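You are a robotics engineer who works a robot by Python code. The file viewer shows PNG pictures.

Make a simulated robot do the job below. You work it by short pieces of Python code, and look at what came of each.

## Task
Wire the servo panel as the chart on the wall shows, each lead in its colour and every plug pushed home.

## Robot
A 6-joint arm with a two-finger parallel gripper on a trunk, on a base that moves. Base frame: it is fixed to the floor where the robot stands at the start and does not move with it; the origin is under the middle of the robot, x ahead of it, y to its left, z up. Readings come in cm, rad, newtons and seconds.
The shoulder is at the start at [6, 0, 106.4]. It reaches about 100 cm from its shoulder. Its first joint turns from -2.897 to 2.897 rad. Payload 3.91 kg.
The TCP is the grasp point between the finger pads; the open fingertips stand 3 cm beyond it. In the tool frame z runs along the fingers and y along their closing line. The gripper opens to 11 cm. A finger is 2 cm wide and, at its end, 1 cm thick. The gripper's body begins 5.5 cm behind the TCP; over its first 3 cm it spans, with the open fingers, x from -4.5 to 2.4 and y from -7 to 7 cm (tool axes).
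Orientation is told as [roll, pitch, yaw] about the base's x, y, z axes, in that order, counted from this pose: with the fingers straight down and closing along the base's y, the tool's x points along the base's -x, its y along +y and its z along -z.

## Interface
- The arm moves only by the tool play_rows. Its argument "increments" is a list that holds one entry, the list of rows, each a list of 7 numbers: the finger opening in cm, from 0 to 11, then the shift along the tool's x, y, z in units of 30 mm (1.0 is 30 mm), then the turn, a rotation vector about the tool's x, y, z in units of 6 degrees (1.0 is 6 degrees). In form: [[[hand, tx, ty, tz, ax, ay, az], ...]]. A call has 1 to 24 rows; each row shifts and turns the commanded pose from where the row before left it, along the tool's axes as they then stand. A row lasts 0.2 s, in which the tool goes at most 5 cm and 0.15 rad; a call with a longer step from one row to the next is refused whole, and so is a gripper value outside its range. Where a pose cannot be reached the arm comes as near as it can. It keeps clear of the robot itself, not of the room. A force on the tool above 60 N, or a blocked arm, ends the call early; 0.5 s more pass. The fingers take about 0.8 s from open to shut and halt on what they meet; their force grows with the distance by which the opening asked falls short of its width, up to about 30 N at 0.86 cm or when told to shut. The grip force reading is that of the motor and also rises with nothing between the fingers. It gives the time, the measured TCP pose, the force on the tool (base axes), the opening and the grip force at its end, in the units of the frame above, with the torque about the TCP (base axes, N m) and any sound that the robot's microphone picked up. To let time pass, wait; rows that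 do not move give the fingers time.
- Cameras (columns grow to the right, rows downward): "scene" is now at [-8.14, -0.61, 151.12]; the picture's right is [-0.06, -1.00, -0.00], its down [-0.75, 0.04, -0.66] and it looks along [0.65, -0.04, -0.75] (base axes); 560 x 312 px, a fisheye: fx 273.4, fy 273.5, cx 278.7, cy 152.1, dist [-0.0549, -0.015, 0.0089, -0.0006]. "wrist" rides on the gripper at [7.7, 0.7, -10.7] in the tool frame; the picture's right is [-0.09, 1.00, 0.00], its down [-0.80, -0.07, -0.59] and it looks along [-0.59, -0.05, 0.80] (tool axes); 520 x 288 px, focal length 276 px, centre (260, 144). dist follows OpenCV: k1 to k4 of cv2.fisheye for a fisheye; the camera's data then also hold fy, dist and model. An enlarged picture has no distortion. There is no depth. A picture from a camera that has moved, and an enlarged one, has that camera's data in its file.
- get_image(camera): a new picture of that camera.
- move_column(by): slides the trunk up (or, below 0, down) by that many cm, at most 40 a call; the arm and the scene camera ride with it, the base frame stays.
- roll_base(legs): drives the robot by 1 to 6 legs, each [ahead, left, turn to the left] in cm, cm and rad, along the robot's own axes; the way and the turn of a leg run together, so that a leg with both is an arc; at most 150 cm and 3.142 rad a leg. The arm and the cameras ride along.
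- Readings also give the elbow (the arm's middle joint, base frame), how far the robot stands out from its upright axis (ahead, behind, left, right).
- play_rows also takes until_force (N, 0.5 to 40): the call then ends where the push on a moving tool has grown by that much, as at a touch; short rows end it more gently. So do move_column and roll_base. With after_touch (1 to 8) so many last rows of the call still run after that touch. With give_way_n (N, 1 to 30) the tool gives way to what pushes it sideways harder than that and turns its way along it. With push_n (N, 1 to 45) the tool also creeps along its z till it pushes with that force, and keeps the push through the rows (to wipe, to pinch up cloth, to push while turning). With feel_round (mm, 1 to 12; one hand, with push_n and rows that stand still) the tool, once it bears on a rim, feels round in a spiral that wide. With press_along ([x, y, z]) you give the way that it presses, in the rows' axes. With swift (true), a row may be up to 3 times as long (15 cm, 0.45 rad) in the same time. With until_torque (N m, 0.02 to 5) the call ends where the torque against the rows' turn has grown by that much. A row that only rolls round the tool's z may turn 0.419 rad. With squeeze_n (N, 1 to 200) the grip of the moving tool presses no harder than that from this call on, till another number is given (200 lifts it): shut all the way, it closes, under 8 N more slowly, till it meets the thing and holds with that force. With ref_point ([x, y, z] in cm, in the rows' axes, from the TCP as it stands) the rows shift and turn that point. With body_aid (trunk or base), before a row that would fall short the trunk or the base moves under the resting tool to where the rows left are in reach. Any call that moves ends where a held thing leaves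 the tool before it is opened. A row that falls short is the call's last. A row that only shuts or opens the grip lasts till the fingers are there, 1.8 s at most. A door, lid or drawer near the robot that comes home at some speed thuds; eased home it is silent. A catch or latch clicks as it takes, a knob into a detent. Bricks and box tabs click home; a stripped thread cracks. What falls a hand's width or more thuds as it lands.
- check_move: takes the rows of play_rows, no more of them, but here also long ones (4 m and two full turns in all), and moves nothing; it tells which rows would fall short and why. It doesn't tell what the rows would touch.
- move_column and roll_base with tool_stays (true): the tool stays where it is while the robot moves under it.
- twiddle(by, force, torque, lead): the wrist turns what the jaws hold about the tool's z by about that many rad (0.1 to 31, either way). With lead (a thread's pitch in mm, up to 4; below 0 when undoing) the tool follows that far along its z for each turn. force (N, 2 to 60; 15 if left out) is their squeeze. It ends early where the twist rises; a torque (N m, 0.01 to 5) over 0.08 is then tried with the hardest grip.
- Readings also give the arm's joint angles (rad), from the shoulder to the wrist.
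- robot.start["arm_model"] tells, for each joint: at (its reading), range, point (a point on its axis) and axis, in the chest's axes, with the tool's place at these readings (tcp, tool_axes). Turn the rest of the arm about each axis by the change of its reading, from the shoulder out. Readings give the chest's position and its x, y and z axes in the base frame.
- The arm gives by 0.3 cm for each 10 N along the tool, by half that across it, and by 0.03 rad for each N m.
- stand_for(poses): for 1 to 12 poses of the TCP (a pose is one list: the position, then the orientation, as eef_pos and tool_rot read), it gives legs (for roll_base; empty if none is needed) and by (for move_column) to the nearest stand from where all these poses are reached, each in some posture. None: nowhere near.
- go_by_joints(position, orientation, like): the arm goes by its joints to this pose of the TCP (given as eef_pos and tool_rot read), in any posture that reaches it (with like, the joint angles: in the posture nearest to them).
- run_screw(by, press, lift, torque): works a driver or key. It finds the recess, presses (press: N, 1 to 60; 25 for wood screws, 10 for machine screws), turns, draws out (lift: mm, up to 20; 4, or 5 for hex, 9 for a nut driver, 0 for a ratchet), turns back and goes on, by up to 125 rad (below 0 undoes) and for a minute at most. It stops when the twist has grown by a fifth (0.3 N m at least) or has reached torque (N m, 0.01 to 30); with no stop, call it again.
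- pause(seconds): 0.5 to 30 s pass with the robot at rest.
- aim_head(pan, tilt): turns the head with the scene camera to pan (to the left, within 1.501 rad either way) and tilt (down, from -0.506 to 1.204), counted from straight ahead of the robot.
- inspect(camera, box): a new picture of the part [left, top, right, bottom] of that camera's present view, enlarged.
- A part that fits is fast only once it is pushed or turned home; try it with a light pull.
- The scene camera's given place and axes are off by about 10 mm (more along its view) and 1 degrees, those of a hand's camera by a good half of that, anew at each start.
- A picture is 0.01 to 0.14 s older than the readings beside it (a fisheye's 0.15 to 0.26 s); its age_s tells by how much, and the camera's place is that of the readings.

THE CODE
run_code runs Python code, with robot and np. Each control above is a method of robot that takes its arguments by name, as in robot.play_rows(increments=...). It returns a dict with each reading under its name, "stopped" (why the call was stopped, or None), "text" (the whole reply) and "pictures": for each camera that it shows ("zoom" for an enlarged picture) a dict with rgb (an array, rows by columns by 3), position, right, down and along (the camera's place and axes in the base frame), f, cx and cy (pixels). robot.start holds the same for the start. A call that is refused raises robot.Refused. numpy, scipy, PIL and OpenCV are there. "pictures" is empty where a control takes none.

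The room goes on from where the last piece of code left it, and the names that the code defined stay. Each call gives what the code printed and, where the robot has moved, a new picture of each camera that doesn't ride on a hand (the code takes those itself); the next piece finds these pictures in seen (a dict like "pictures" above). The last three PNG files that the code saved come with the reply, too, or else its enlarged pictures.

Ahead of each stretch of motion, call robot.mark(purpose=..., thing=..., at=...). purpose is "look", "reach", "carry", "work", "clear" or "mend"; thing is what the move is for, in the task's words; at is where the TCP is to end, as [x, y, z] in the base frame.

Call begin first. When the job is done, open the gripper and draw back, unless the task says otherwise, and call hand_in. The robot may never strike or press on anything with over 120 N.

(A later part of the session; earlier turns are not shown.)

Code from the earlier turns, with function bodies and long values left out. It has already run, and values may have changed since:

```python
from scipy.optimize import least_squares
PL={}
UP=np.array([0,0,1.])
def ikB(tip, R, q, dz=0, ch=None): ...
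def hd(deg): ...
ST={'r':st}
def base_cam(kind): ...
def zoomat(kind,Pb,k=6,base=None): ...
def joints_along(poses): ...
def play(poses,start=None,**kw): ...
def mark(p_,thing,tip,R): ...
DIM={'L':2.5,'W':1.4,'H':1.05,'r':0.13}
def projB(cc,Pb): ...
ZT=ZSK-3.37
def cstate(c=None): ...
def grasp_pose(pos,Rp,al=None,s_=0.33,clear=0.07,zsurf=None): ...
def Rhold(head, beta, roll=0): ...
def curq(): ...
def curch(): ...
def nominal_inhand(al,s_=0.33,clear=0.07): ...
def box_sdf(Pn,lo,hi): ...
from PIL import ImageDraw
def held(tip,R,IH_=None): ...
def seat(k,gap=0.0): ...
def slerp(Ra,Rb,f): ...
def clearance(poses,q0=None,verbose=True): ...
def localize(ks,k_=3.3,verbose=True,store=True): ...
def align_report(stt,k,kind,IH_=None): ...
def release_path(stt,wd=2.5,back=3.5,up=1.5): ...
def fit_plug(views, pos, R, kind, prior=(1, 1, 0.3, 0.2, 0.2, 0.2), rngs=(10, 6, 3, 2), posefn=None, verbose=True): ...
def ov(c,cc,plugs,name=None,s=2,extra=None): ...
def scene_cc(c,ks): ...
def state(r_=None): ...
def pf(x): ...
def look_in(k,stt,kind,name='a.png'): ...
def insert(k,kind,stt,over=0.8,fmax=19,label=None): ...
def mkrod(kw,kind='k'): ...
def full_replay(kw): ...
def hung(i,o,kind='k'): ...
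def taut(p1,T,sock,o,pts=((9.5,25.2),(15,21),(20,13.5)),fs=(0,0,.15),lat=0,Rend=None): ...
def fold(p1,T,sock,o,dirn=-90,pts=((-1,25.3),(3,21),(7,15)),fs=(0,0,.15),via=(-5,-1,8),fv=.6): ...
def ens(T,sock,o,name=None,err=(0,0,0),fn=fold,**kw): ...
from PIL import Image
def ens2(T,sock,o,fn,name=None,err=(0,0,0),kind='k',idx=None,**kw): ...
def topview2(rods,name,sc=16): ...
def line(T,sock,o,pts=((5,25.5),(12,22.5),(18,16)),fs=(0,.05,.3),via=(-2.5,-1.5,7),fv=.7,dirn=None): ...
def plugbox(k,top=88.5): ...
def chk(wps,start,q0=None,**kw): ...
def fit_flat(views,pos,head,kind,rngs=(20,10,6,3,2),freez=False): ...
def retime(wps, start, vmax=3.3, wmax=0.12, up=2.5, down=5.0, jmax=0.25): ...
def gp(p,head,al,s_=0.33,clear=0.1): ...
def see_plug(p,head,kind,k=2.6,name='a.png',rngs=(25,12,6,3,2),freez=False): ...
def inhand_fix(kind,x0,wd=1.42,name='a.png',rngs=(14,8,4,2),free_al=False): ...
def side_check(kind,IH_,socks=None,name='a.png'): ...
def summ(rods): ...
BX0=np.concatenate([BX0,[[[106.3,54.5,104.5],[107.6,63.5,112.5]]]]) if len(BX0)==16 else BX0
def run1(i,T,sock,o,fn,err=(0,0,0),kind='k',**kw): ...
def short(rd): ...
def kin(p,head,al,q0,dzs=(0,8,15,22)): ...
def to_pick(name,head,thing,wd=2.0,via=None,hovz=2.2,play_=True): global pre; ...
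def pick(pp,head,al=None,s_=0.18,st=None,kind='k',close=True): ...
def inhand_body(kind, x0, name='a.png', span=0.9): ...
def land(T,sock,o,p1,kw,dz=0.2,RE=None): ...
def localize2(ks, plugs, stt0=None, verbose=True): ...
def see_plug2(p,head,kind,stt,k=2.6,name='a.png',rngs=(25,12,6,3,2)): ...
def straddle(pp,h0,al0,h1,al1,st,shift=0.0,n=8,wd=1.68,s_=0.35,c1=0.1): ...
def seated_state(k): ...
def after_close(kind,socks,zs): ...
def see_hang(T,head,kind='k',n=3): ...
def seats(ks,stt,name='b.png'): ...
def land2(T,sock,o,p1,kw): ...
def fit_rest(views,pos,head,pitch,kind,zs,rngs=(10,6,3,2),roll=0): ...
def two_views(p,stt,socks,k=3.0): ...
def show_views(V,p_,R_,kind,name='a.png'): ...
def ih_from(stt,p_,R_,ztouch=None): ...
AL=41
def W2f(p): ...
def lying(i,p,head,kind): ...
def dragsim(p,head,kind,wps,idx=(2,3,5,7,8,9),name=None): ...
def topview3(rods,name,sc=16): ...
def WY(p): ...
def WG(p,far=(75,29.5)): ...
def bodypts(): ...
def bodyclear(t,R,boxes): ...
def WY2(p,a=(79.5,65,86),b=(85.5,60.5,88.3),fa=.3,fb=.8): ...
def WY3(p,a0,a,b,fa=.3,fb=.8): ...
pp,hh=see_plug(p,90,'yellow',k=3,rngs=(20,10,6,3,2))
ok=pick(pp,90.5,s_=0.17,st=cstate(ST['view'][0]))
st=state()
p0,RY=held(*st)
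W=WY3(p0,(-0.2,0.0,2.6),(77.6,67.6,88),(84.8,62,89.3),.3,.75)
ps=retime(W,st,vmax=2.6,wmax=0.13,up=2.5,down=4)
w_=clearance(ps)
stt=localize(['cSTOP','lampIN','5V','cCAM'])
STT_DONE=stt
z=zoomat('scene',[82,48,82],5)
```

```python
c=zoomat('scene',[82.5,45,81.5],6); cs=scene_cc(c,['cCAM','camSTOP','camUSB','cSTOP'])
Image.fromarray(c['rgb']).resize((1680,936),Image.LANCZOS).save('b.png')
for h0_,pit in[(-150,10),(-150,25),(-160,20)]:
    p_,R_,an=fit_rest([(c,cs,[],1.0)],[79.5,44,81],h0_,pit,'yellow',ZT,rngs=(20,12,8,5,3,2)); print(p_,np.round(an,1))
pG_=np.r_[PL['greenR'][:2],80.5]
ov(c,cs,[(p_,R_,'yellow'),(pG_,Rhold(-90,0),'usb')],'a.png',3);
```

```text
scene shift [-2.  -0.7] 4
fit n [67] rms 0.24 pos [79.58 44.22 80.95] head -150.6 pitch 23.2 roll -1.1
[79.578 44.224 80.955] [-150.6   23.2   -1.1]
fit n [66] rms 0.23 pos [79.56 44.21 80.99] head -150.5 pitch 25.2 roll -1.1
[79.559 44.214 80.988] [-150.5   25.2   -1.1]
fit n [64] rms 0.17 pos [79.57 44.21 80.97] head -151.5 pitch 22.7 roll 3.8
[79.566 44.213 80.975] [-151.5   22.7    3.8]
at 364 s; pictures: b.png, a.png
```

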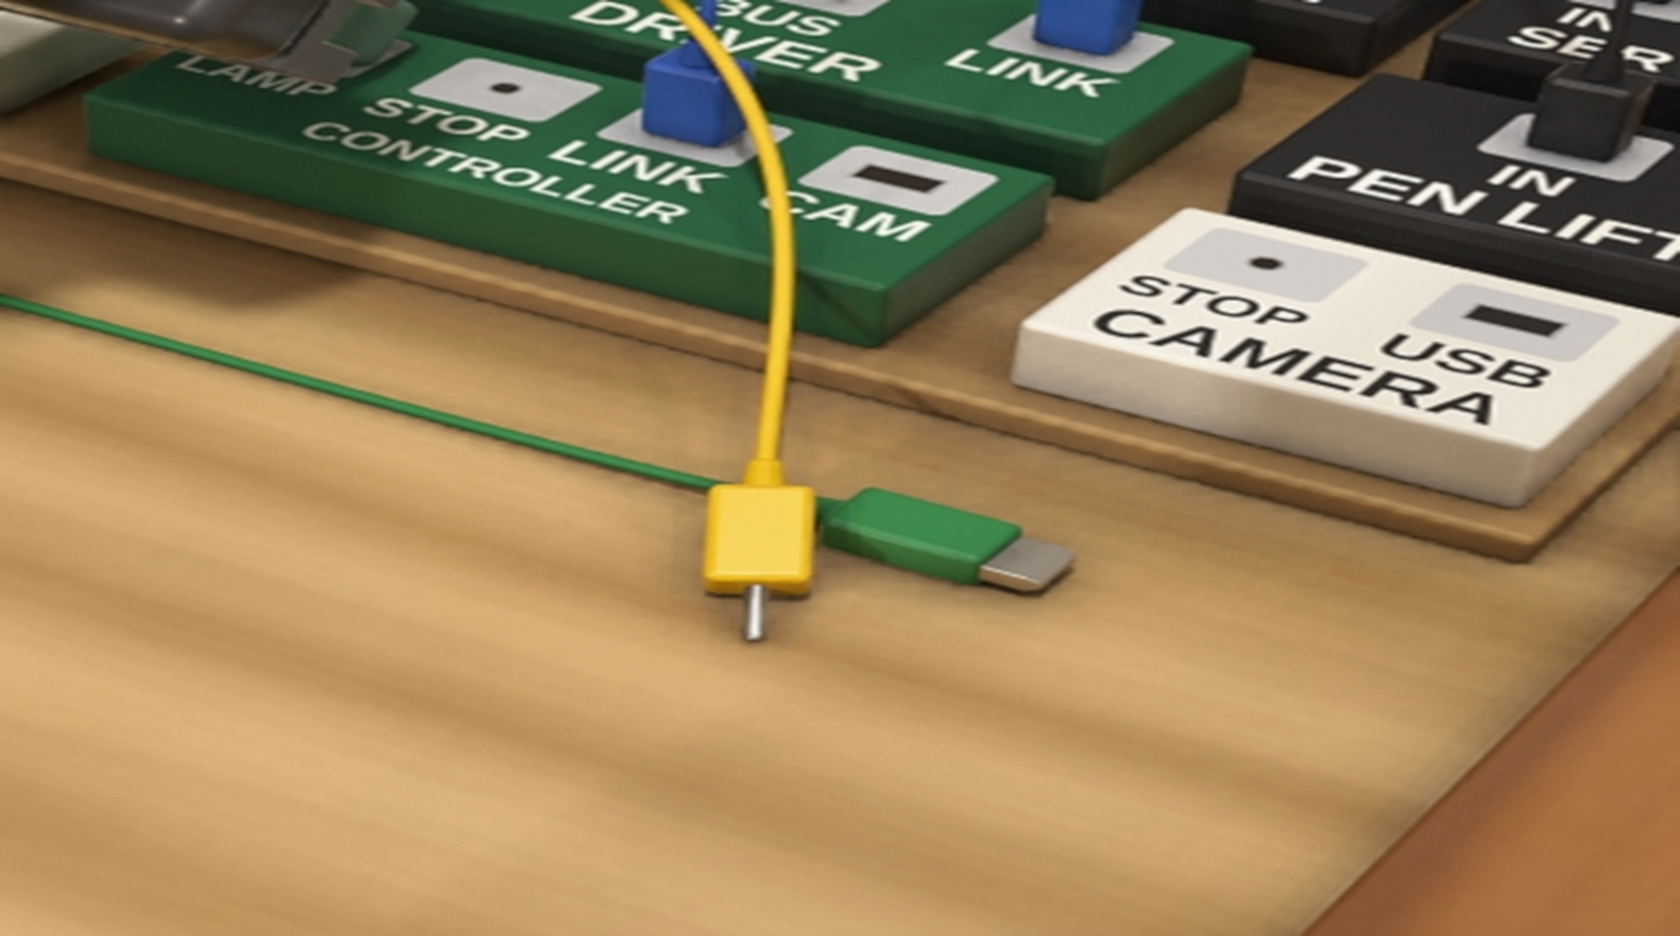

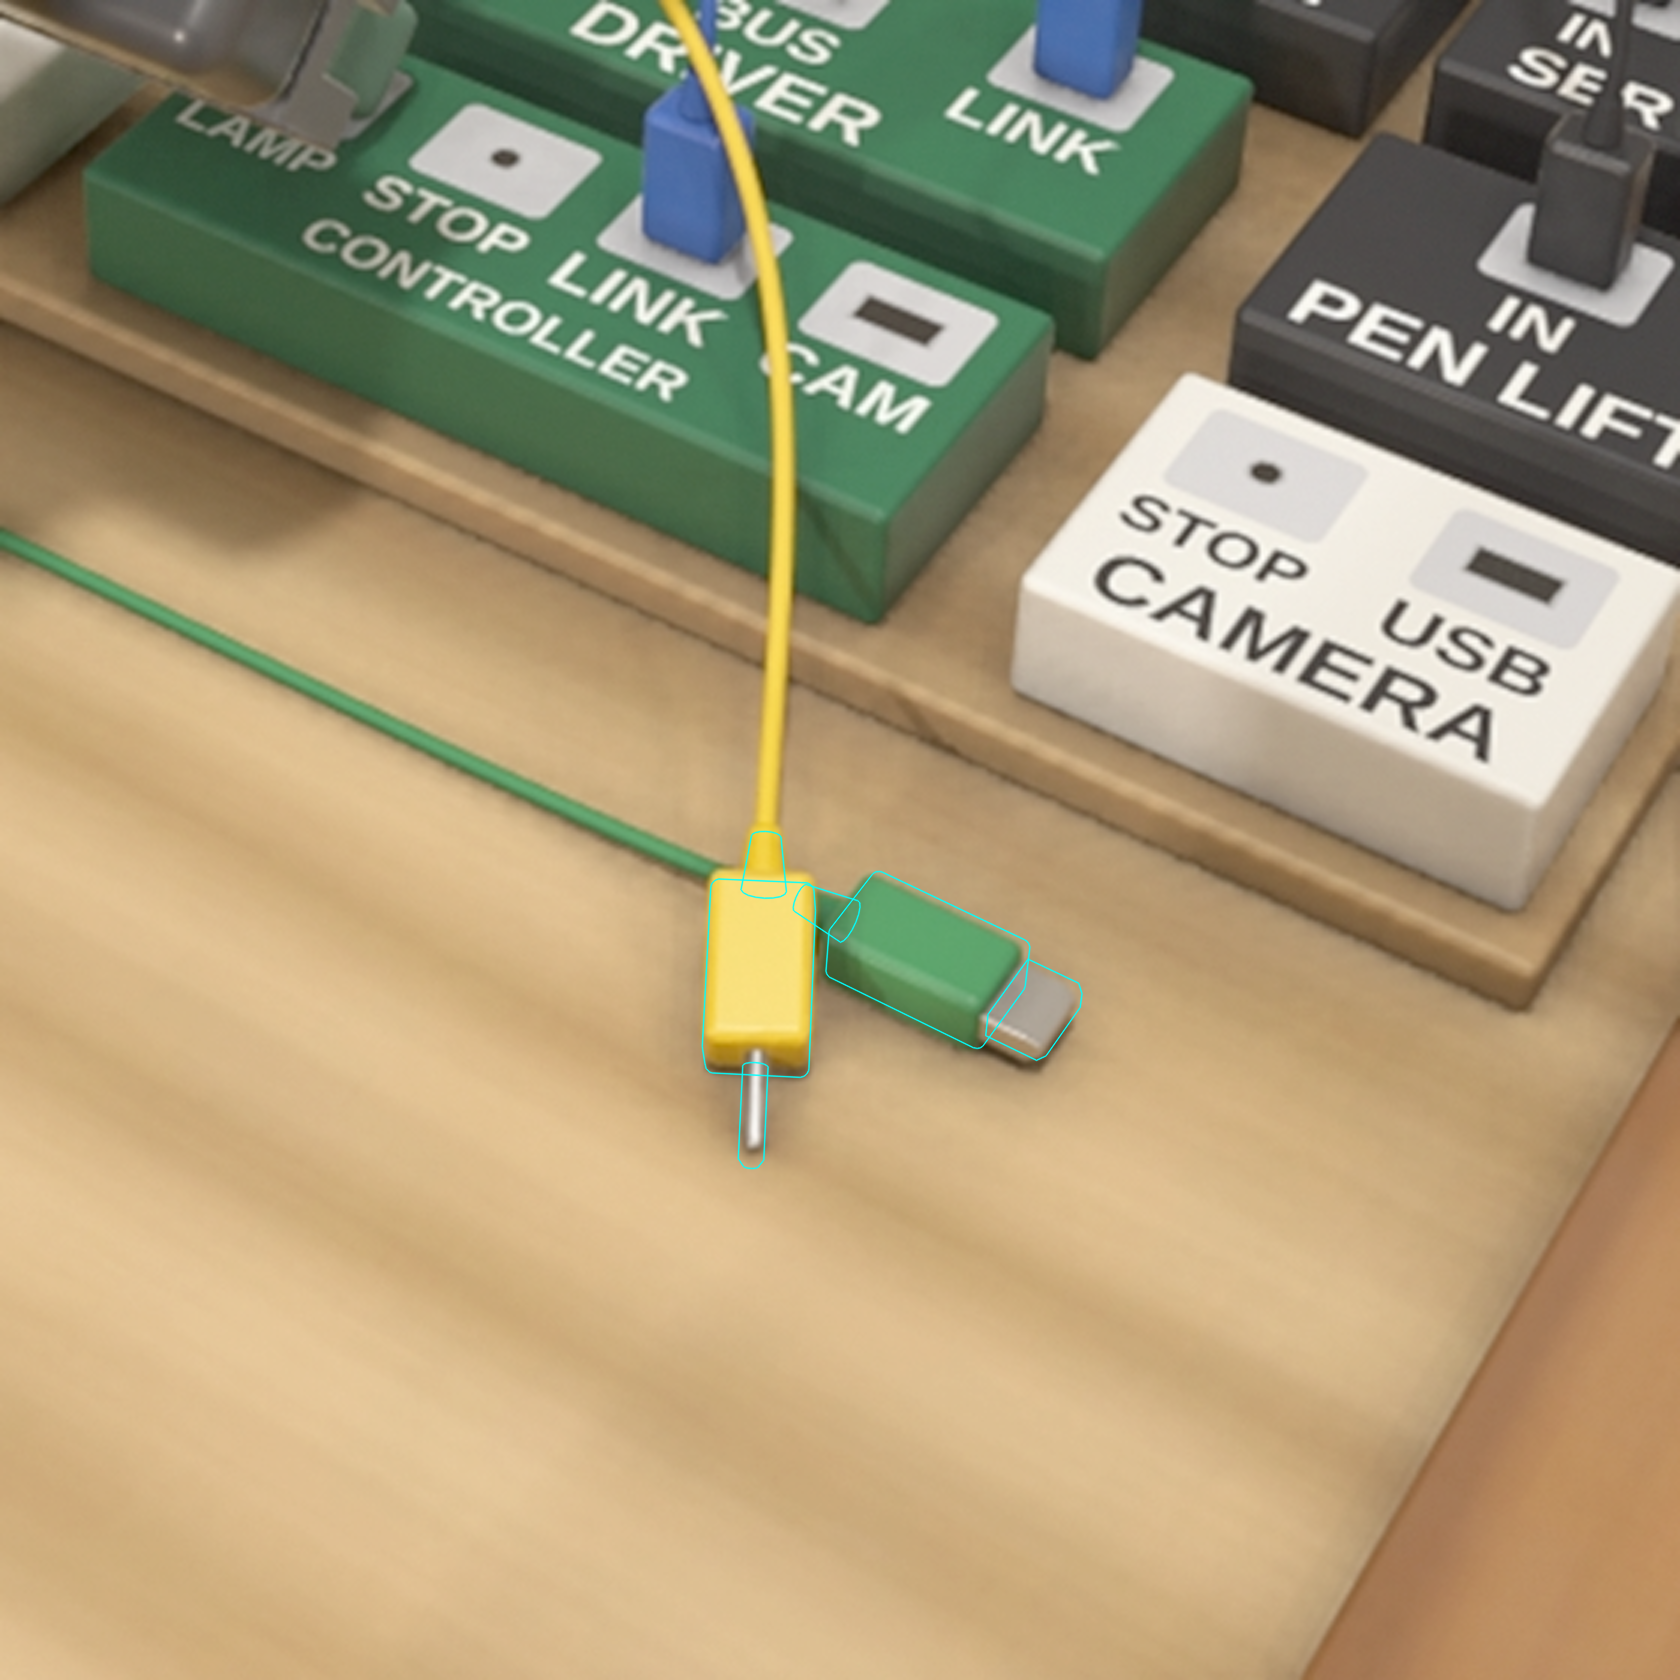

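```python
from scipy.spatial import cKDTree
def colmask(c,col):
    im=c['rgb'].astype(float); r_,g_,b_=im[...,0],im[...,1],im[...,2]
    if col=='yellow': return (r_>150)&(g_>0.72*r_)&(b_<0.36*r_)
    if col=='blue': return (b_>1.6*r_)&(b_>1.25*g_)&(b_>70)
    if col=='green': return (g_>1.35*r_)&(g_>1.25*b_)&(g_>60)
def fit_cable(views,A,a,Bp,b,L=22.0,n=22,init=None,wimg=1.0):
    # A,B: boot ends; a,b: directions leaving the boots
    s=np.linspace(0,1,n+1)[:,None]; k_=L*1.3
    P0=(2*s**3-3*s**2+1)*A+(s**3-2*s**2+s)*a*k_+(-2*s**3+3*s**2)*Bp-(s**3-s**2)*b*k_ if init is None else init
    ds=L/n
    def f(x,w):
        P=np.vstack([A,x.reshape(-1,3),Bp]); d=np.diff(P,axis=0); l=np.linalg.norm(d,axis=1); u=np.vstack([a,d/l[:,None],-b])
        out=[(l-ds)*30,np.diff(u,axis=0).ravel()*3]
        for cc,pts in views:
            PP=np.array([np.interp(np.linspace(0,n,n*25),np.arange(n+1),P[:,i]) for i in range(3)]).T
            out.append(w*cKDTree(projB(cc,PP)).query(pts)[0]/np.sqrt(len(pts))*1.0)
        return np.concatenate(out)
    x=P0[1:-1].ravel()
    for w in(0,0.05,0.3,wimg): so=least_squares(f,x,args=(w,),max_nfev=60); x=so.x
    return np.vstack([A,x.reshape(-1,3),Bp]),so.cost
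c=zoomat('scene',[86,51,85],5); cs=scene_cc(c,['cCAM','camSTOP','camUSB','cSTOP'])
pF=np.array([79.75,44.3,80.82]); RF=Rhold(-150.5,15)
m=colmask(c,'yellow'); ys,xs=np.nonzero(m); pts=np.c_[xs,ys]+.5; v0=projB(cs,pF-RF[:,0]*2.4)[0]; pts=pts[pts[:,1]<v0[1]][::12]
CY,cost=fit_cable([(cs,pts)],pF-RF[:,0]*2.2,-RF[:,0],seat('cLAMP')+[0,0,2.2],UP,L=22.1); print(cost); print(CY.round(1))
im=Image.fromarray(c['rgb']).resize((1120,1120)); d=ImageDraw.Draw(im); d.line([tuple(q*2) for q in projB(cs,CY)],fill='cyan'); im.save('a.png')
def cableclear(t,R,C):
    PP=np.array([np.interp(np.linspace(0,len(C)-1,150),np.arange(len(C)),C[:,i]) for i in range(3)]).T; q=(PP-(t-3*R[:,2]))@R
    bx=np.array([[[-2.4,-6.3,-10.5],[2.4,6.3,-5.5]],[[-4.5,-2.5,-13],[0,2.5,-6]],[[-4.3,-3.5,-21],[4.3,3.5,-11]]]); sd,_=box_sdf(q,bx[:,0],bx[:,1]); return round(float(sd.min()),1)
pl_=plugbox('cLINK',88.0)+plugbox('cLAMP',88.0)
for p_ in([79.7,44.3,80.5],[78.9,45.7,80.5]):
  for h in(-135,-150,-165):
    for al in(56,62,68):
        t,R=gp(p_,h,al); qq=curq()
        for f in np.linspace(0.1,1,10): qq,ok=ikB(t*f+(1-f)*np.array([85,52,92]),slerp(STT_DONE[1],R,f),qq,0,curch())
        print(p_[:2],h,al,'plugs',bodyclear(t,R,pl_),'boxes',bodyclear(t,R,BX0),'cable',cableclear(t,R,CY),qq.round(2),ok)
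```

```text
scene shift [-1.6 -0.6] 3
3.8645194544456984
[[81.6 45.3 81.4]
 [82.4 45.8 81.8]
 [83.2 46.2 82.3]
 [83.9 46.6 82.8]
 [84.6 46.9 83.5]
 [85.3 47.4 84.1]
 [85.9 47.8 84.8]
 [86.5 48.2 85.5]
 [87.1 48.7 86.1]
 [87.6 49.2 86.8]
 [88.1 49.8 87.4]
 [88.5 50.5 88.1]
 [88.9 51.2 88.6]
 [89.3 52.  89.1]
 [89.5 52.9 89.5]
 [89.8 53.8 89.8]
 [90.  54.8 90. ]
 [90.2 55.8 90. ]
 [90.3 56.8 89.8]
 [90.4 57.7 89.4]
 [90.5 58.4 88.7]
 [90.4 58.9 87.8]
 [90.4 59.2 86.8]]
[79.7, 44.3] -135 56 plugs 2.2 boxes 2.2 cable -0.4 [ 1.26  0.78  1.24 -0.26  1.66 -0.43] True
[79.7, 44.3] -135 62 plugs 3.5 boxes 3.0 cable 0.5 [ 1.28  0.73  1.29 -0.23  1.56 -0.44] True
[79.7, 44.3] -135 68 plugs 4.7 boxes 3.8 cable 1.5 [ 1.29  0.68  1.34 -0.19  1.47 -0.46] True
[79.7, 44.3] -150 56 plugs 2.4 boxes 2.2 cable -0.2 [ 1.31  0.81  1.17 -0.15  1.74 -0.25] True
[79.7, 44.3] -150 62 plugs 3.7 boxes 3.0 cable 0.7 [ 1.32  0.75  1.22 -0.13  1.64 -0.25] True
[79.7, 44.3] -150 68 plugs 4.9 boxes 3.8 cable 1.7 [ 1.33  0.7   1.28 -0.11  1.53 -0.26] True
[79.7, 44.3] -165 56 plugs 2.5 boxes 2.2 cable -0.2 [ 1.36  0.82  1.11 -0.03  1.8  -0.06] True
[79.7, 44.3] -165 62 plugs 3.5 boxes 3.0 cable 0.5 [ 1.37  0.77  1.18 -0.03  1.68 -0.06] True
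[79.7, 44.3] -165 68 plugs 4.6 boxes 3.8 cable 1.4 [ 1.37  0.71  1.25 -0.02  1.56 -0.06] True
[78.9, 45.7] -135 56 plugs 2.3 boxes 2.2 cable 0.8 [ 1.23  0.77  1.26 -0.25  1.66 -0.4 ] True
[78.9, 45.7] -135 62 plugs 3.4 boxes 3.0 cable 1.2 [ 1.25  0.72  1.3  -0.21  1.56 -0.42] True
[78.9, 45.7] -135 68 plugs 4.5 boxes 3.8 cable 1.7 [ 1.26  0.67  1.35 -0.18  1.47 -0.43] True
[78.9, 45.7] -150 56 plugs 2.3 boxes 2.2 cable -0.2 [ 1.28  0.79  1.19 -0.14  1.74 -0.22] True
[78.9, 45.7] -150 62 plugs 3.6 boxes 3.0 cable 0.7 [ 1.29  0.74  1.24 -0.12  1.63 -0.23] True
[78.9, 45.7] -150 68 plugs 4.9 boxes 3.8 cable 1.7 [ 1.3   0.69  1.3  -0.1   1.52 -0.24] True
[78.9, 45.7] -165 56 plugs 2.1 boxes 2.2 cable -0.2 [ 1.34  0.81  1.14 -0.02  1.79 -0.03] True
[78.9, 45.7] -165 62 plugs 3.4 boxes 3.0 cable 0.8 [ 1.34  0.75  1.2  -0.02  1.67 -0.03] True
[78.9, 45.7] -165 68 plugs 4.6 boxes 3.8 cable 1.7 [ 1.34  0.7   1.27 -0.01  1.56 -0.03] True
at 364 s; pictures: a.png
```

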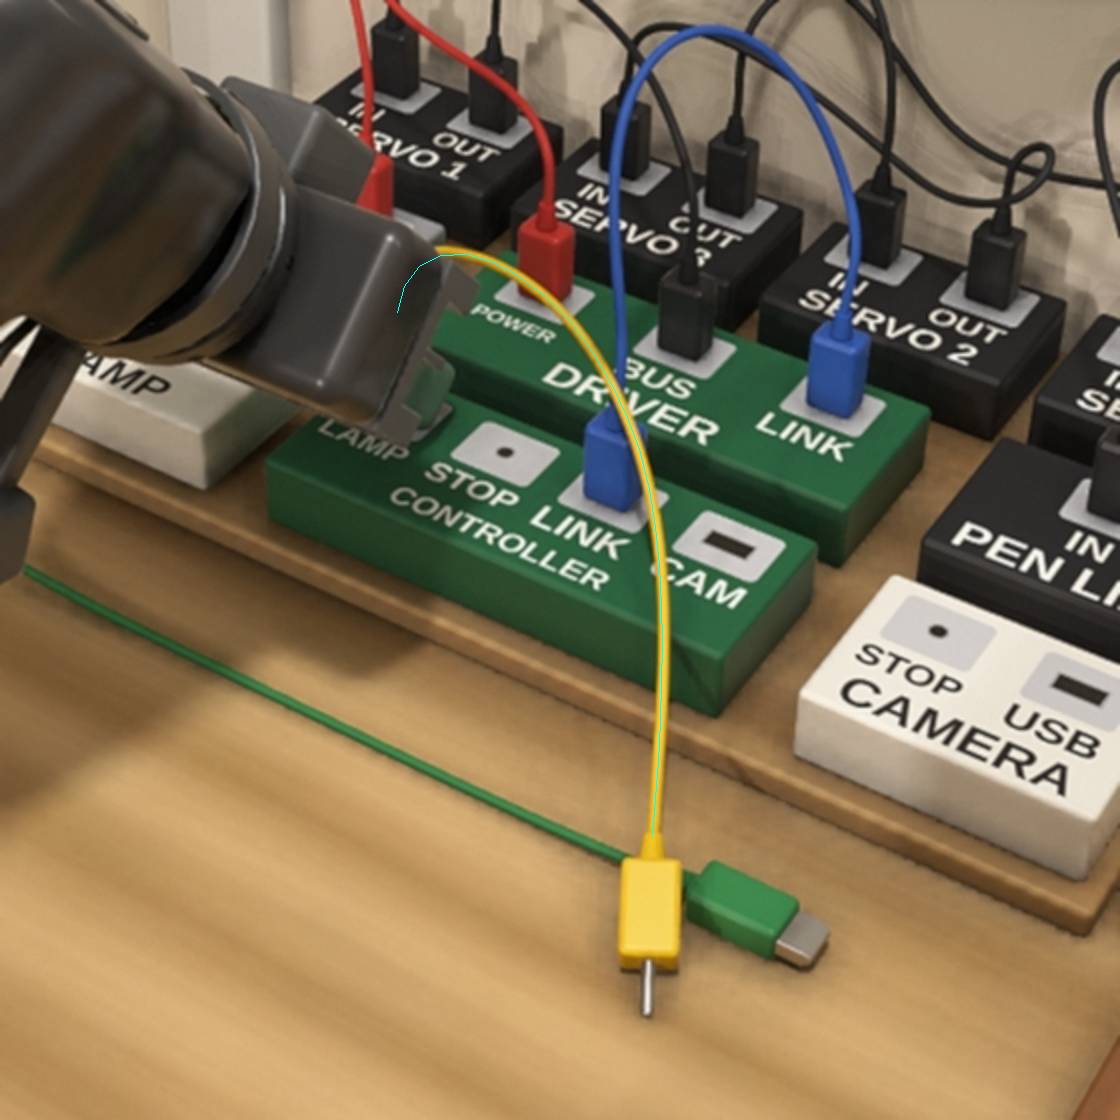

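```python
m=colmask(c,'blue'); ys,xs=np.nonzero(m); pts=np.c_[xs,ys]+.5
va=projB(cs,seat('cLINK')+[0,0,2.4])[0]; vb=projB(cs,seat('dLINK')+[0,0,2.4])[0]; pts=pts[np.where(pts[:,0]<(va[0]+vb[0])/2,pts[:,1]<va[1]-3,pts[:,1]<vb[1]-3)][::10]
CB,cost=fit_cable([(cs,pts)],seat('cLINK')+[0,0,2.2],UP,seat('dLINK')+[0,0,2.2],UP,L=22.1); print(cost,CB[::3].round(1))
def dens(C): return np.array([np.interp(np.linspace(0,len(C)-1,150),np.arange(len(C)),C[:,i]) for i in range(3)]).T
def cableclear2(t,R,h,C):
    q=(dens(C)-(t-3*R[:,2]))@R; w=max(h,1.4)/2
    bx=np.array([[[-2.4,-6.3,-10.5],[2.4,6.3,-5.5]],[[-4.5,-2.5,-13],[0,2.5,-6]],[[-4.3,-3.5,-21],[4.3,3.5,-11]],[[-1,w,-5.5],[1,w+1.3,3]],[[-1,-w-1.3,-5.5],[1,-w,3]],[[5.5,-2,-14],[10,2.5,-10]]]); sd,_=box_sdf(q,bx[:,0],bx[:,1]); return round(float(sd.min()),1)
pre,w1=release_path(STT_DONE,back=4.0,up=1.0); ST['hand']=2.5
g,Rg=gp([79.7,44.3,80.5],-150.5,63,0.15); hov=g+[0,0,2.4]+0.3*hd(-150.5)
W=[w1,(np.array([82.5,55,89.5]),slerp(STT_DONE[1],Rg,.35),2.3),(np.array([79.0,46.0,86.8]),slerp(STT_DONE[1],Rg,.9),2.0),(hov,Rg,2.0)]
ps=pre+retime(W,pre[-1][:2],vmax=3.4,wmax=0.135,up=2,down=3.5)
print(joints_along(ps)); clearance(ps)
print([cableclear2(t,R,h,CY) for t,R,h in ps]); print([cableclear2(t,R,h,CB) for t,R,h in ps]); print([round(h,1) for t,R,h in ps])
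```

```text
5.419195928686356 [[90.4 51.9 86.8]
 [90.9 52.2 89.8]
 [91.9 53.1 92.5]
 [93.8 53.6 94.7]
 [96.5 52.5 95.2]
 [97.8 50.7 93.4]
 [98.  49.2 90.7]
 [97.7 48.6 87.8]]
rows 18 ik ok True limit hit False min [ 1.05  0.37  1.21 -0.91  0.38 -0.25] max [ 1.32  0.72  1.7  -0.07  1.67  1.23] max step [0.03 0.06 0.07 0.2  0.15 0.24]
True
clearance {'cam': (8.0, [90.2, 59.2, 84.2]), 'body': (6.1, [79.3, 44.1, 82.9]), 'wrist': (10.1, [79.3, 44.1, 82.9]), 'fore': (12.8, [90.2, 59.2, 84.2])}
[1.5, 1.5, 1.5, 1.4, 1.3, 3.0, 4.0, 4.7, 5.3, 5.6, 5.8, 5.9, 5.8, 5.6, 4.9, 3.2, 2.4, 2.3]
[4.8, 4.8, 4.8, 4.8, 4.8, 5.5, 5.8, 6.2, 6.7, 7.3, 8.1, 9.0, 8.4, 7.7, 7.0, 5.9, 5.1, 4.8]
[2.5, 2.5, 2.5, 2.5, 2.5, 2.5, 2.4, 2.4, 2.3, 2.3, 2.2, 2.2, 2.1, 2.1, 2.0, 2.0, 2.0, 2.0]
at 364 s; pictures: none, as the robot has not moved
```

```python
mark('reach','yellow lead, second plug',g,Rg); play(ps,STT_DONE)
Wc=base_cam('wrist'); Image.fromarray(Wc['rgb']).resize((1040,576),Image.LANCZOS).save('b.png')
stt=cstate(Wc); V=two_views([79.7,44.3,80.8],stt,['cCAM','camSTOP','camUSB','cSTOP'])
p_,R_,an=fit_rest(V,[79.7,44.3,80.8],-150.5,15,'yellow',ZT,rngs=(20,10,6,3,2)); show_views(V,p_,R_,'yellow')
```

```text
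t=367.9 tip [79.15 44.11 83.04] z [-0.398 -0.22  -0.891] y [-0.485  0.875  0.   ] F [-0.  -0.1  0.7] w 1.99 gf 0.0 q [ 1.32  0.71  1.21 -0.12  1.68 -0.24] stop: None
    ["joints allow a turn about the tool's z of: [3.142, -2.618]"]
    err [-0.17 -0.2   0.05] [-0.004  0.002 -0.005]
scene shift [-1.5 -0.9] 2
fit n [90, 66] rms 0.3 pos [79.74 44.35 80.92] head -150.9 pitch 18.7 roll 5.3
at 368 s; pictures: scene, b.png, a.png
```

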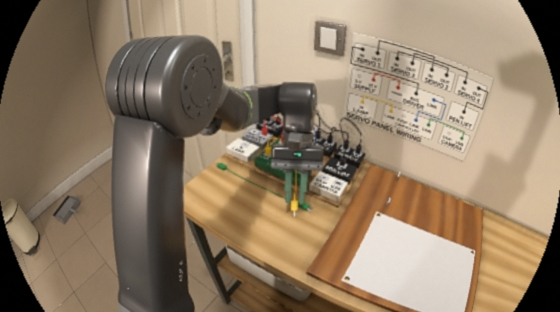

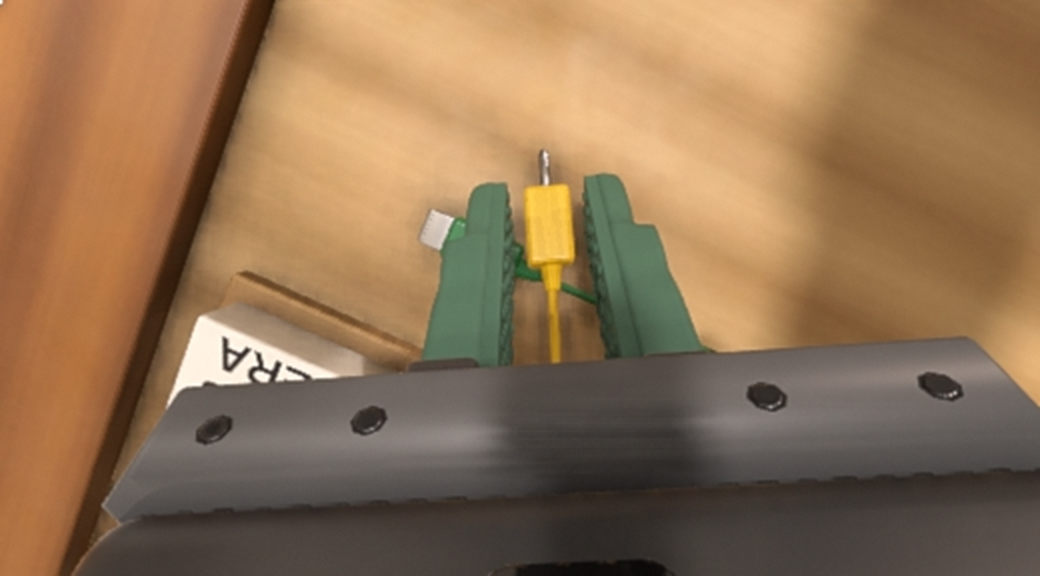

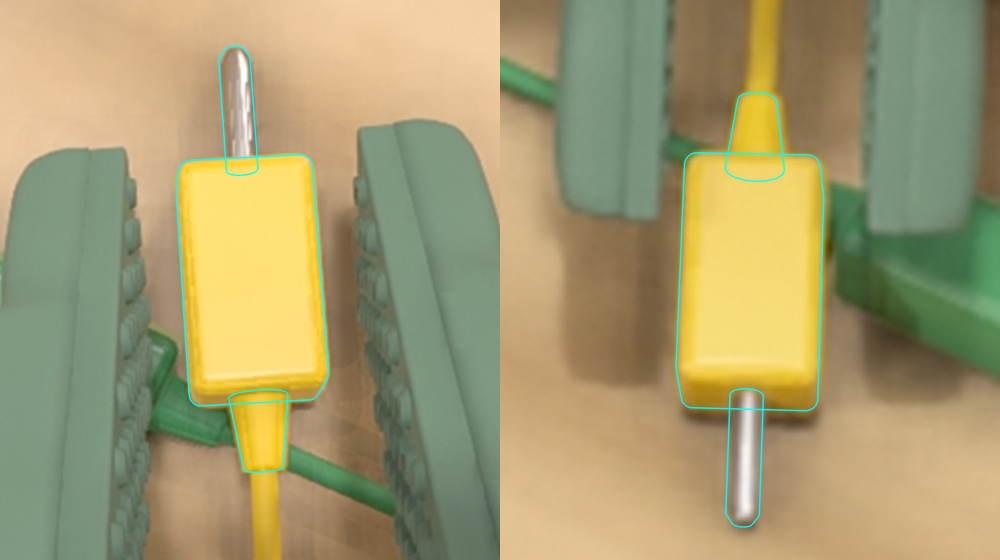

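```python
pF,RF=p_.copy(),Rhold(-150.9,18); lat=hd(119)
g,Rg=grasp_pose(pF,RF,45,0.2,0.05); print(g, np.degrees(np.arcsin(-Rg[2,2])))
g2=g+1.4*lat
P=[(stt[0]+(g+[0,0,0.65]-stt[0])*f,slerp(stt[1],Rg,f),1.9) for f in(0.2,0.5,0.8)]
P+=[(g+[0,0,0.62],Rg,1.9),(g+0.3*lat+[0,0,0.52],Rg,1.9),(g+0.7*lat+[0,0,0.47],Rg,1.9),(g+1.1*lat+[0,0,0.38],Rg,1.9),(g+1.35*lat+[0,0,0.2],Rg,1.9),(g2+[0,0,0.05],Rg,1.9),(g2,Rg,1.9)]
P=[(t,R,2.0) for t,R,h in P]
assert joints_along(P); clearance(P)
mark('reach','yellow lead, second plug',g2,Rg); play(P,stt,until_force=2.5)
Wc=base_cam('wrist'); stt=cstate(Wc); V=two_views(pF+1.1*lat,stt,['cCAM','camSTOP','camUSB','cSTOP'])
p_,R_,an=fit_rest(V,pF+1.1*lat,-150.5,18,'yellow',ZT,rngs=(25,12,6,3,2)); show_views(V,p_,R_,'yellow'); x0=ih_from(stt,p_,R_)
```

```text
[79.513 44.218 81.092] 62.999999999999986
rows 10 ik ok True limit hit False min [ 1.3   0.71  1.21 -0.12  1.63 -0.25] max [ 1.32  0.73  1.24 -0.11  1.68 -0.22] max step [0.01 0.01 0.01 0.   0.01 0.01]
clearance {'cam': (14.4, [78.8, 45.4, 81.1]), 'body': (4.2, [78.8, 45.4, 81.1]), 'wrist': (8.3, [78.8, 45.4, 81.1]), 'fore': (13.4, [78.8, 45.4, 81.1])}
t=370.1 tip [78.78 45.4  81.26] z [-0.397 -0.224 -0.89 ] y [-0.485  0.874 -0.004] F [ 0.6  0.6 -0.1] w 1.99 gf 0.1 q [ 1.3   0.73  1.24 -0.11  1.64 -0.22] stop: None
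    ["joints allow a turn about the tool's z of: [3.142, -2.793]"]
    err [-0.11 -0.05  0.12] [-0.004  0.003  0.002]
scene shift [-0.9 -0.7] 1
fit n [57, 44] rms 0.23 pos [78.97 45.17 81.  ] head -150.0 pitch 8.0 roll 43.5
alpha 54.7 s -0.05 clear 0.38
at 370 s; pictures: scene, a.png
```

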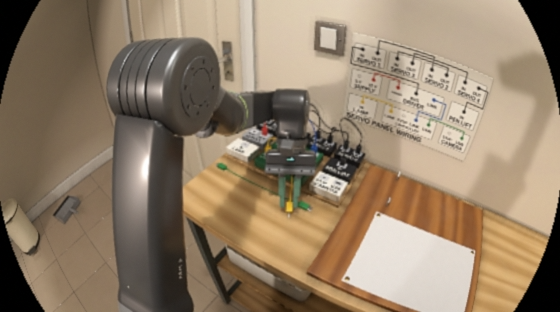

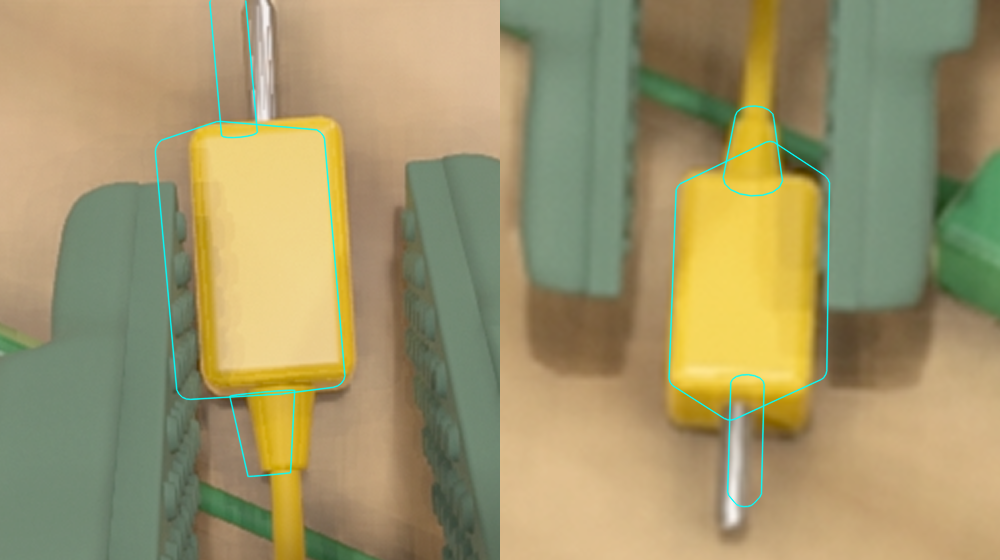

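```python
for pit in(12,17):
    p_,R_,an=fit_rest(V,pF+1.15*lat+0.1*hd(-151),-151.5,pit,'yellow',ZT,rngs=(8,6,4,3,2)); x0=ih_from(stt,p_,R_)
show_views(V,p_,R_,'yellow')
```

```text
fit n [57, 44] rms 0.29 pos [78.99 45.24 80.67] head -153.9 pitch 6.1 roll 3.6
alpha 56.6 s 0.01 clear 0.51
fit n [48, 50] rms 0.26 pos [78.97 45.23 81.16] head -154.0 pitch 35.1 roll -5.0
alpha 27.7 s 0.02 clear -0.36
at 370 s; pictures: a.png
```

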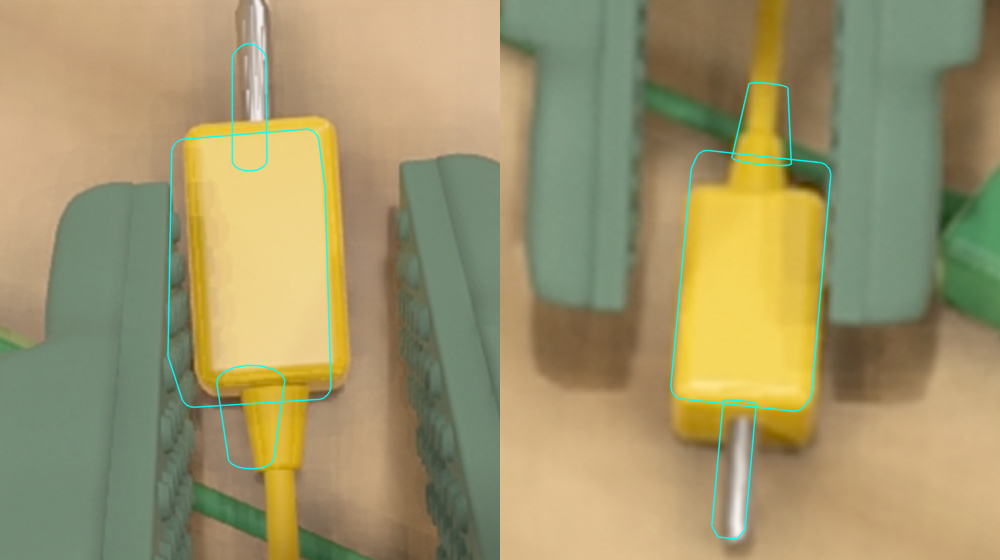

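```python
ims=[]
for vi,(p00) in enumerate([[78.9,45.35,80.75],[78.98,45.25,80.75]]):
    for pit in(6,12):
        p_,R_,an=fit_rest([V[vi]],p00,-151.5,pit,'yellow',ZT,rngs=(10,6,4,3,2)); x0=ih_from(stt,p_,R_)
    show_views(V,p_,R_,'yellow','ab'[vi]+'.png')
```

```text
fit n [68] rms 0.39 pos [78.82 45.31 81.1 ] head -151.1 pitch 31.1 roll 3.7
alpha 31.6 s -0.1 clear -0.28
fit n [68] rms 0.39 pos [78.82 45.31 81.1 ] head -151.1 pitch 31.2 roll 3.7
alpha 31.5 s -0.1 clear -0.28
fit n [51] rms 0.18 pos [78.86 45.17 80.78] head -151.5 pitch 12.2 roll -2.9
alpha 50.6 s -0.19 clear 0.24
fit n [51] rms 0.26 pos [78.89 45.19 80.73] head -150.6 pitch 9.9 roll -2.6
alpha 52.8 s -0.15 clear 0.33
at 370 s; pictures: a.png, b.png
```

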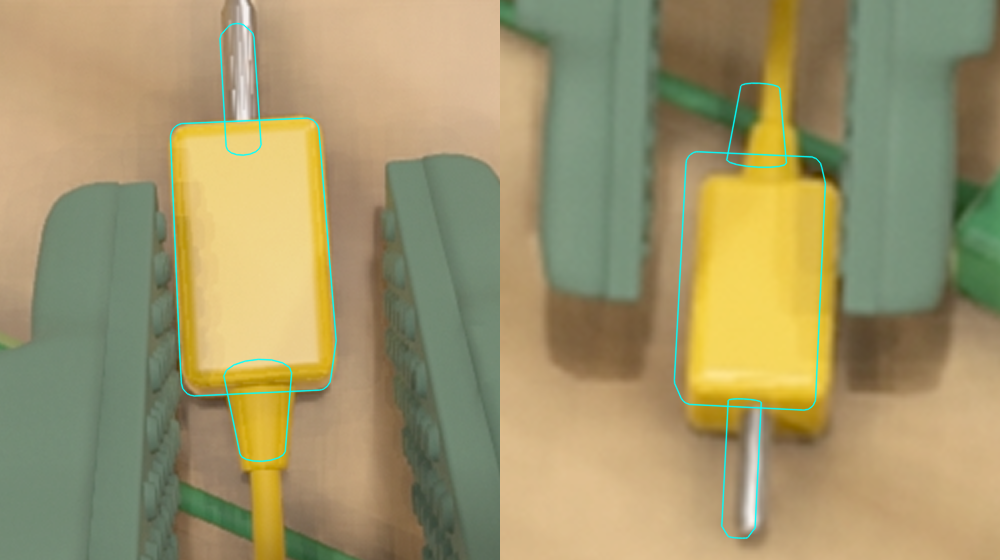

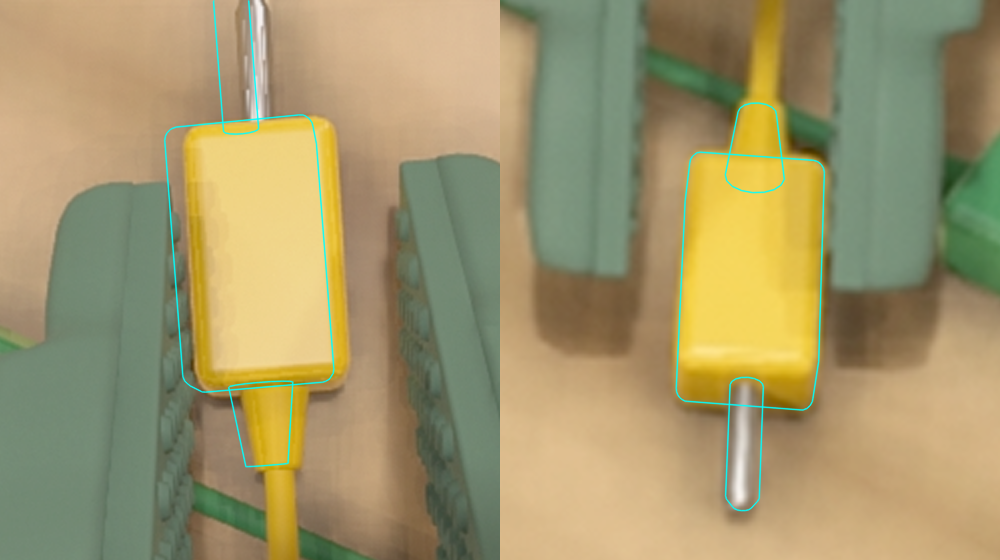

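```python
pF=np.array([78.85,45.29,80.755]); RF=Rhold(-151,11)
g,Rg=grasp_pose(pF,RF,51,0.13,0.03); print(g-stt[0], np.degrees(np.arcsin(-Rg[2,2])))
P=[(stt[0]+(g-stt[0])*f,slerp(stt[1],Rg,f),2.0) for f in(0.5,1.0)]+[(g,Rg,0.0)]
play(P,stt)
Wc=base_cam('wrist'); stt=cstate(Wc); V=two_views(pF,stt,['cCAM','camSTOP','camUSB','cSTOP'])
p_,R_,an=fit_rest([V[1]],pF,-151,11,'yellow',ZT,rngs=(6,4,3,2)); x0=ih_from(stt,p_,R_); show_views(V,p_,R_,'yellow','b.png')
IH=inhand_body('yellow',x0)
```

```text
[-0.047 -0.352 -0.315] 62.000000000000014
t=371.8 tip [78.8  45.02 80.91] z [-0.41  -0.222 -0.885] y [-0.488  0.873  0.007] F [0.3 0.5 0.4] w 1.38 gf 29.8 q [ 1.3   0.74  1.24 -0.11  1.64 -0.23] stop: None
    ["joints allow a turn about the tool's z of: [3.142, -2.793]"]
    err [ 0.1  -0.2   0.02] [0.01  0.002 0.002]
scene shift [-0.8 -0.7] 1
fit n [34] rms 0.21 pos [78.75 45.1  80.88] head -146.7 pitch 16.6 roll -4.3
alpha 45.6 s -0.13 clear -0.24
in hand [-0.    0.    2.93 45.58  0.    0.  ] slid -0.18 score 61 finger corner behind face by 0.5
at 372 s; pictures: scene, b.png, a.png
```

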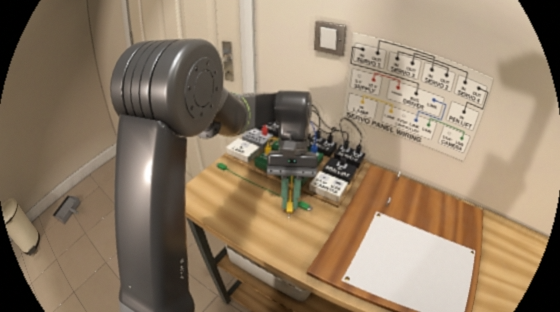

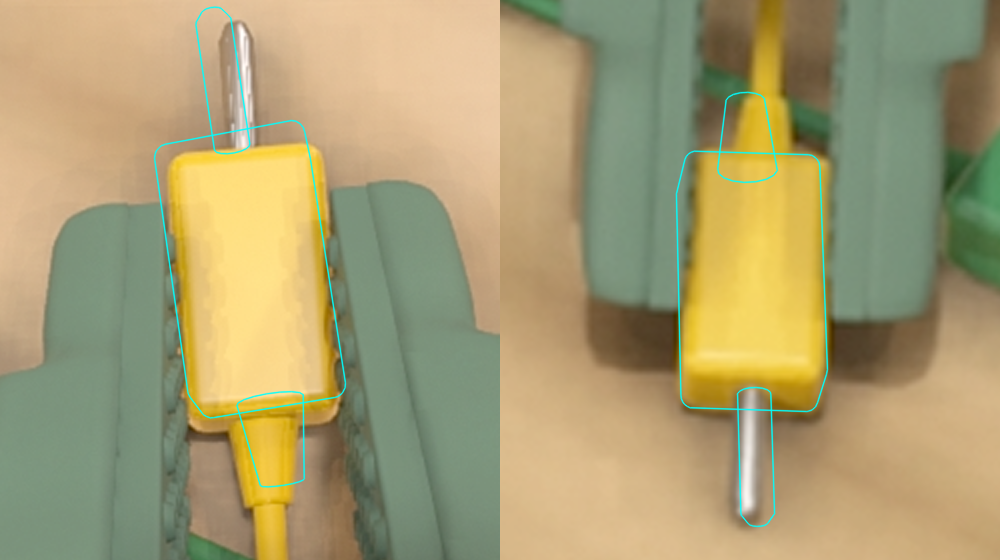

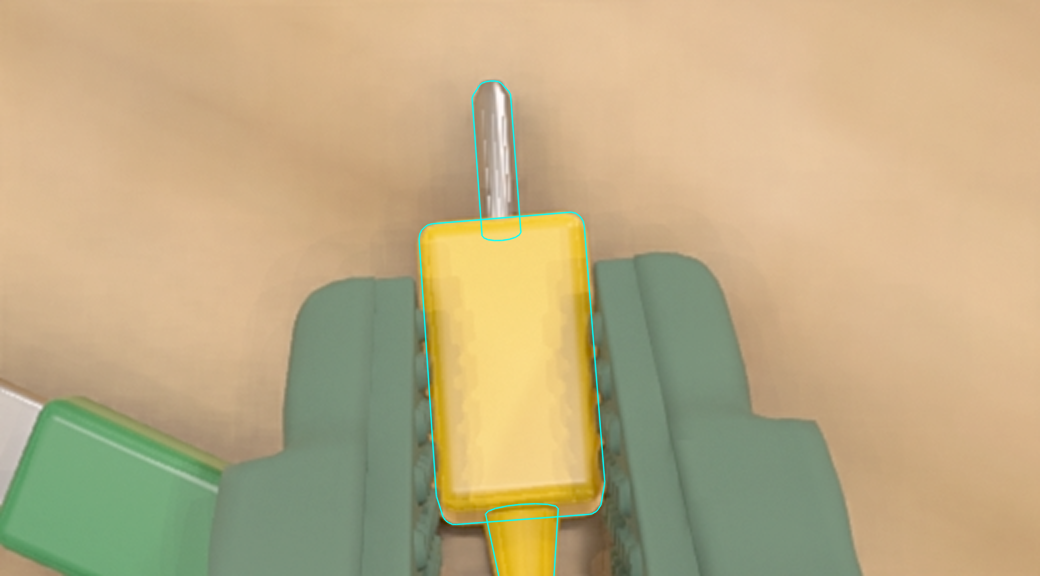

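```python
c,cs=V[1][0],V[1][1]
hT=np.degrees(np.arctan2(stt[1][1,2],stt[1][0,2])); print(hT)
def fit_pitch(view,pos,head,pitch,kind,zs,rngs=(5,3,2,2)):
    out={}
    def pf(x):
        b=pitch+np.degrees(x[4]); R_=Rhold(head,b,0); out['b']=b
        return np.array([pos[0]+x[0],pos[1]+x[1],zs+.06+(DIM['L']/2-.06)*np.sin(np.radians(b))+(DIM['H']/2-.06)*np.cos(np.radians(b))]),R_
    p_,R_=fit_plug([view],np.array(pos,float),Rhold(head,pitch),kind,prior=(2,2,1,.5,.5,.5),rngs=rngs,posefn=pf); return p_,R_,out['b']
for pit in(8,12,16): p_,R_,b_=fit_pitch((c,cs,[],1.0),[78.78,45.17,80.8],-151.3,pit,'yellow',ZT)
im=ov(c,cs,[(p_,R_,'yellow')],None,8); u,v=(projB(cs,p_)[0]*8).astype(int)
im=Image.fromarray(im); d=ImageDraw.Draw(im); tcp=stt[0]-3*stt[1][:,2]
for y0,y1 in((.72,1.7),(-.72,-1.7)):
    d.line([tuple(q*8) for q in projB(cs,np.array([tcp+stt[1]@[1,y0,1.5],tcp+stt[1]@[1,y0,3],tcp+stt[1]@[1,y1,3]]))],fill='red')
im.crop((u-450,v-450,u+450,v+450)).save('a.png')
Zw=V[0][0]
for pit in(8,12,16): p2,R2_,b2=fit_pitch(V[0],[78.75,45.2,80.8],-151.3,pit,'yellow',ZT); ih_from(stt,p2,R2_)
ov(Zw,V[0][1],[(p2,R2_,'yellow')],'b.png');
```

```text
-151.92246963034236
fit n [64] rms 0.32 pos [78.63 44.98 80.93] head -151.3 pitch 22.4 roll 0.0
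fit n [65] rms 0.3 pos [78.77 45.06 80.88] head -151.3 pitch 19.5 roll -0.0
fit n [63] rms 0.28 pos [78.71 45.03 80.97] head -151.3 pitch 24.7 roll 0.0
fit n [53] rms 0.12 pos [78.82 45.15 80.4 ] head -151.3 pitch -4.6 roll 0.0
alpha 66.8 s -0.02 clear 0.58
fit n [59] rms 0.14 pos [78.86 45.17 80.62] head -151.3 pitch 5.5 roll 0.0
alpha 56.7 s -0.03 clear 0.21
fit n [57] rms 0.11 pos [78.89 45.19 80.85] head -151.3 pitch 17.8 roll -0.0
alpha 44.4 s 0.02 clear -0.18
at 372 s; pictures: a.png, b.png
```

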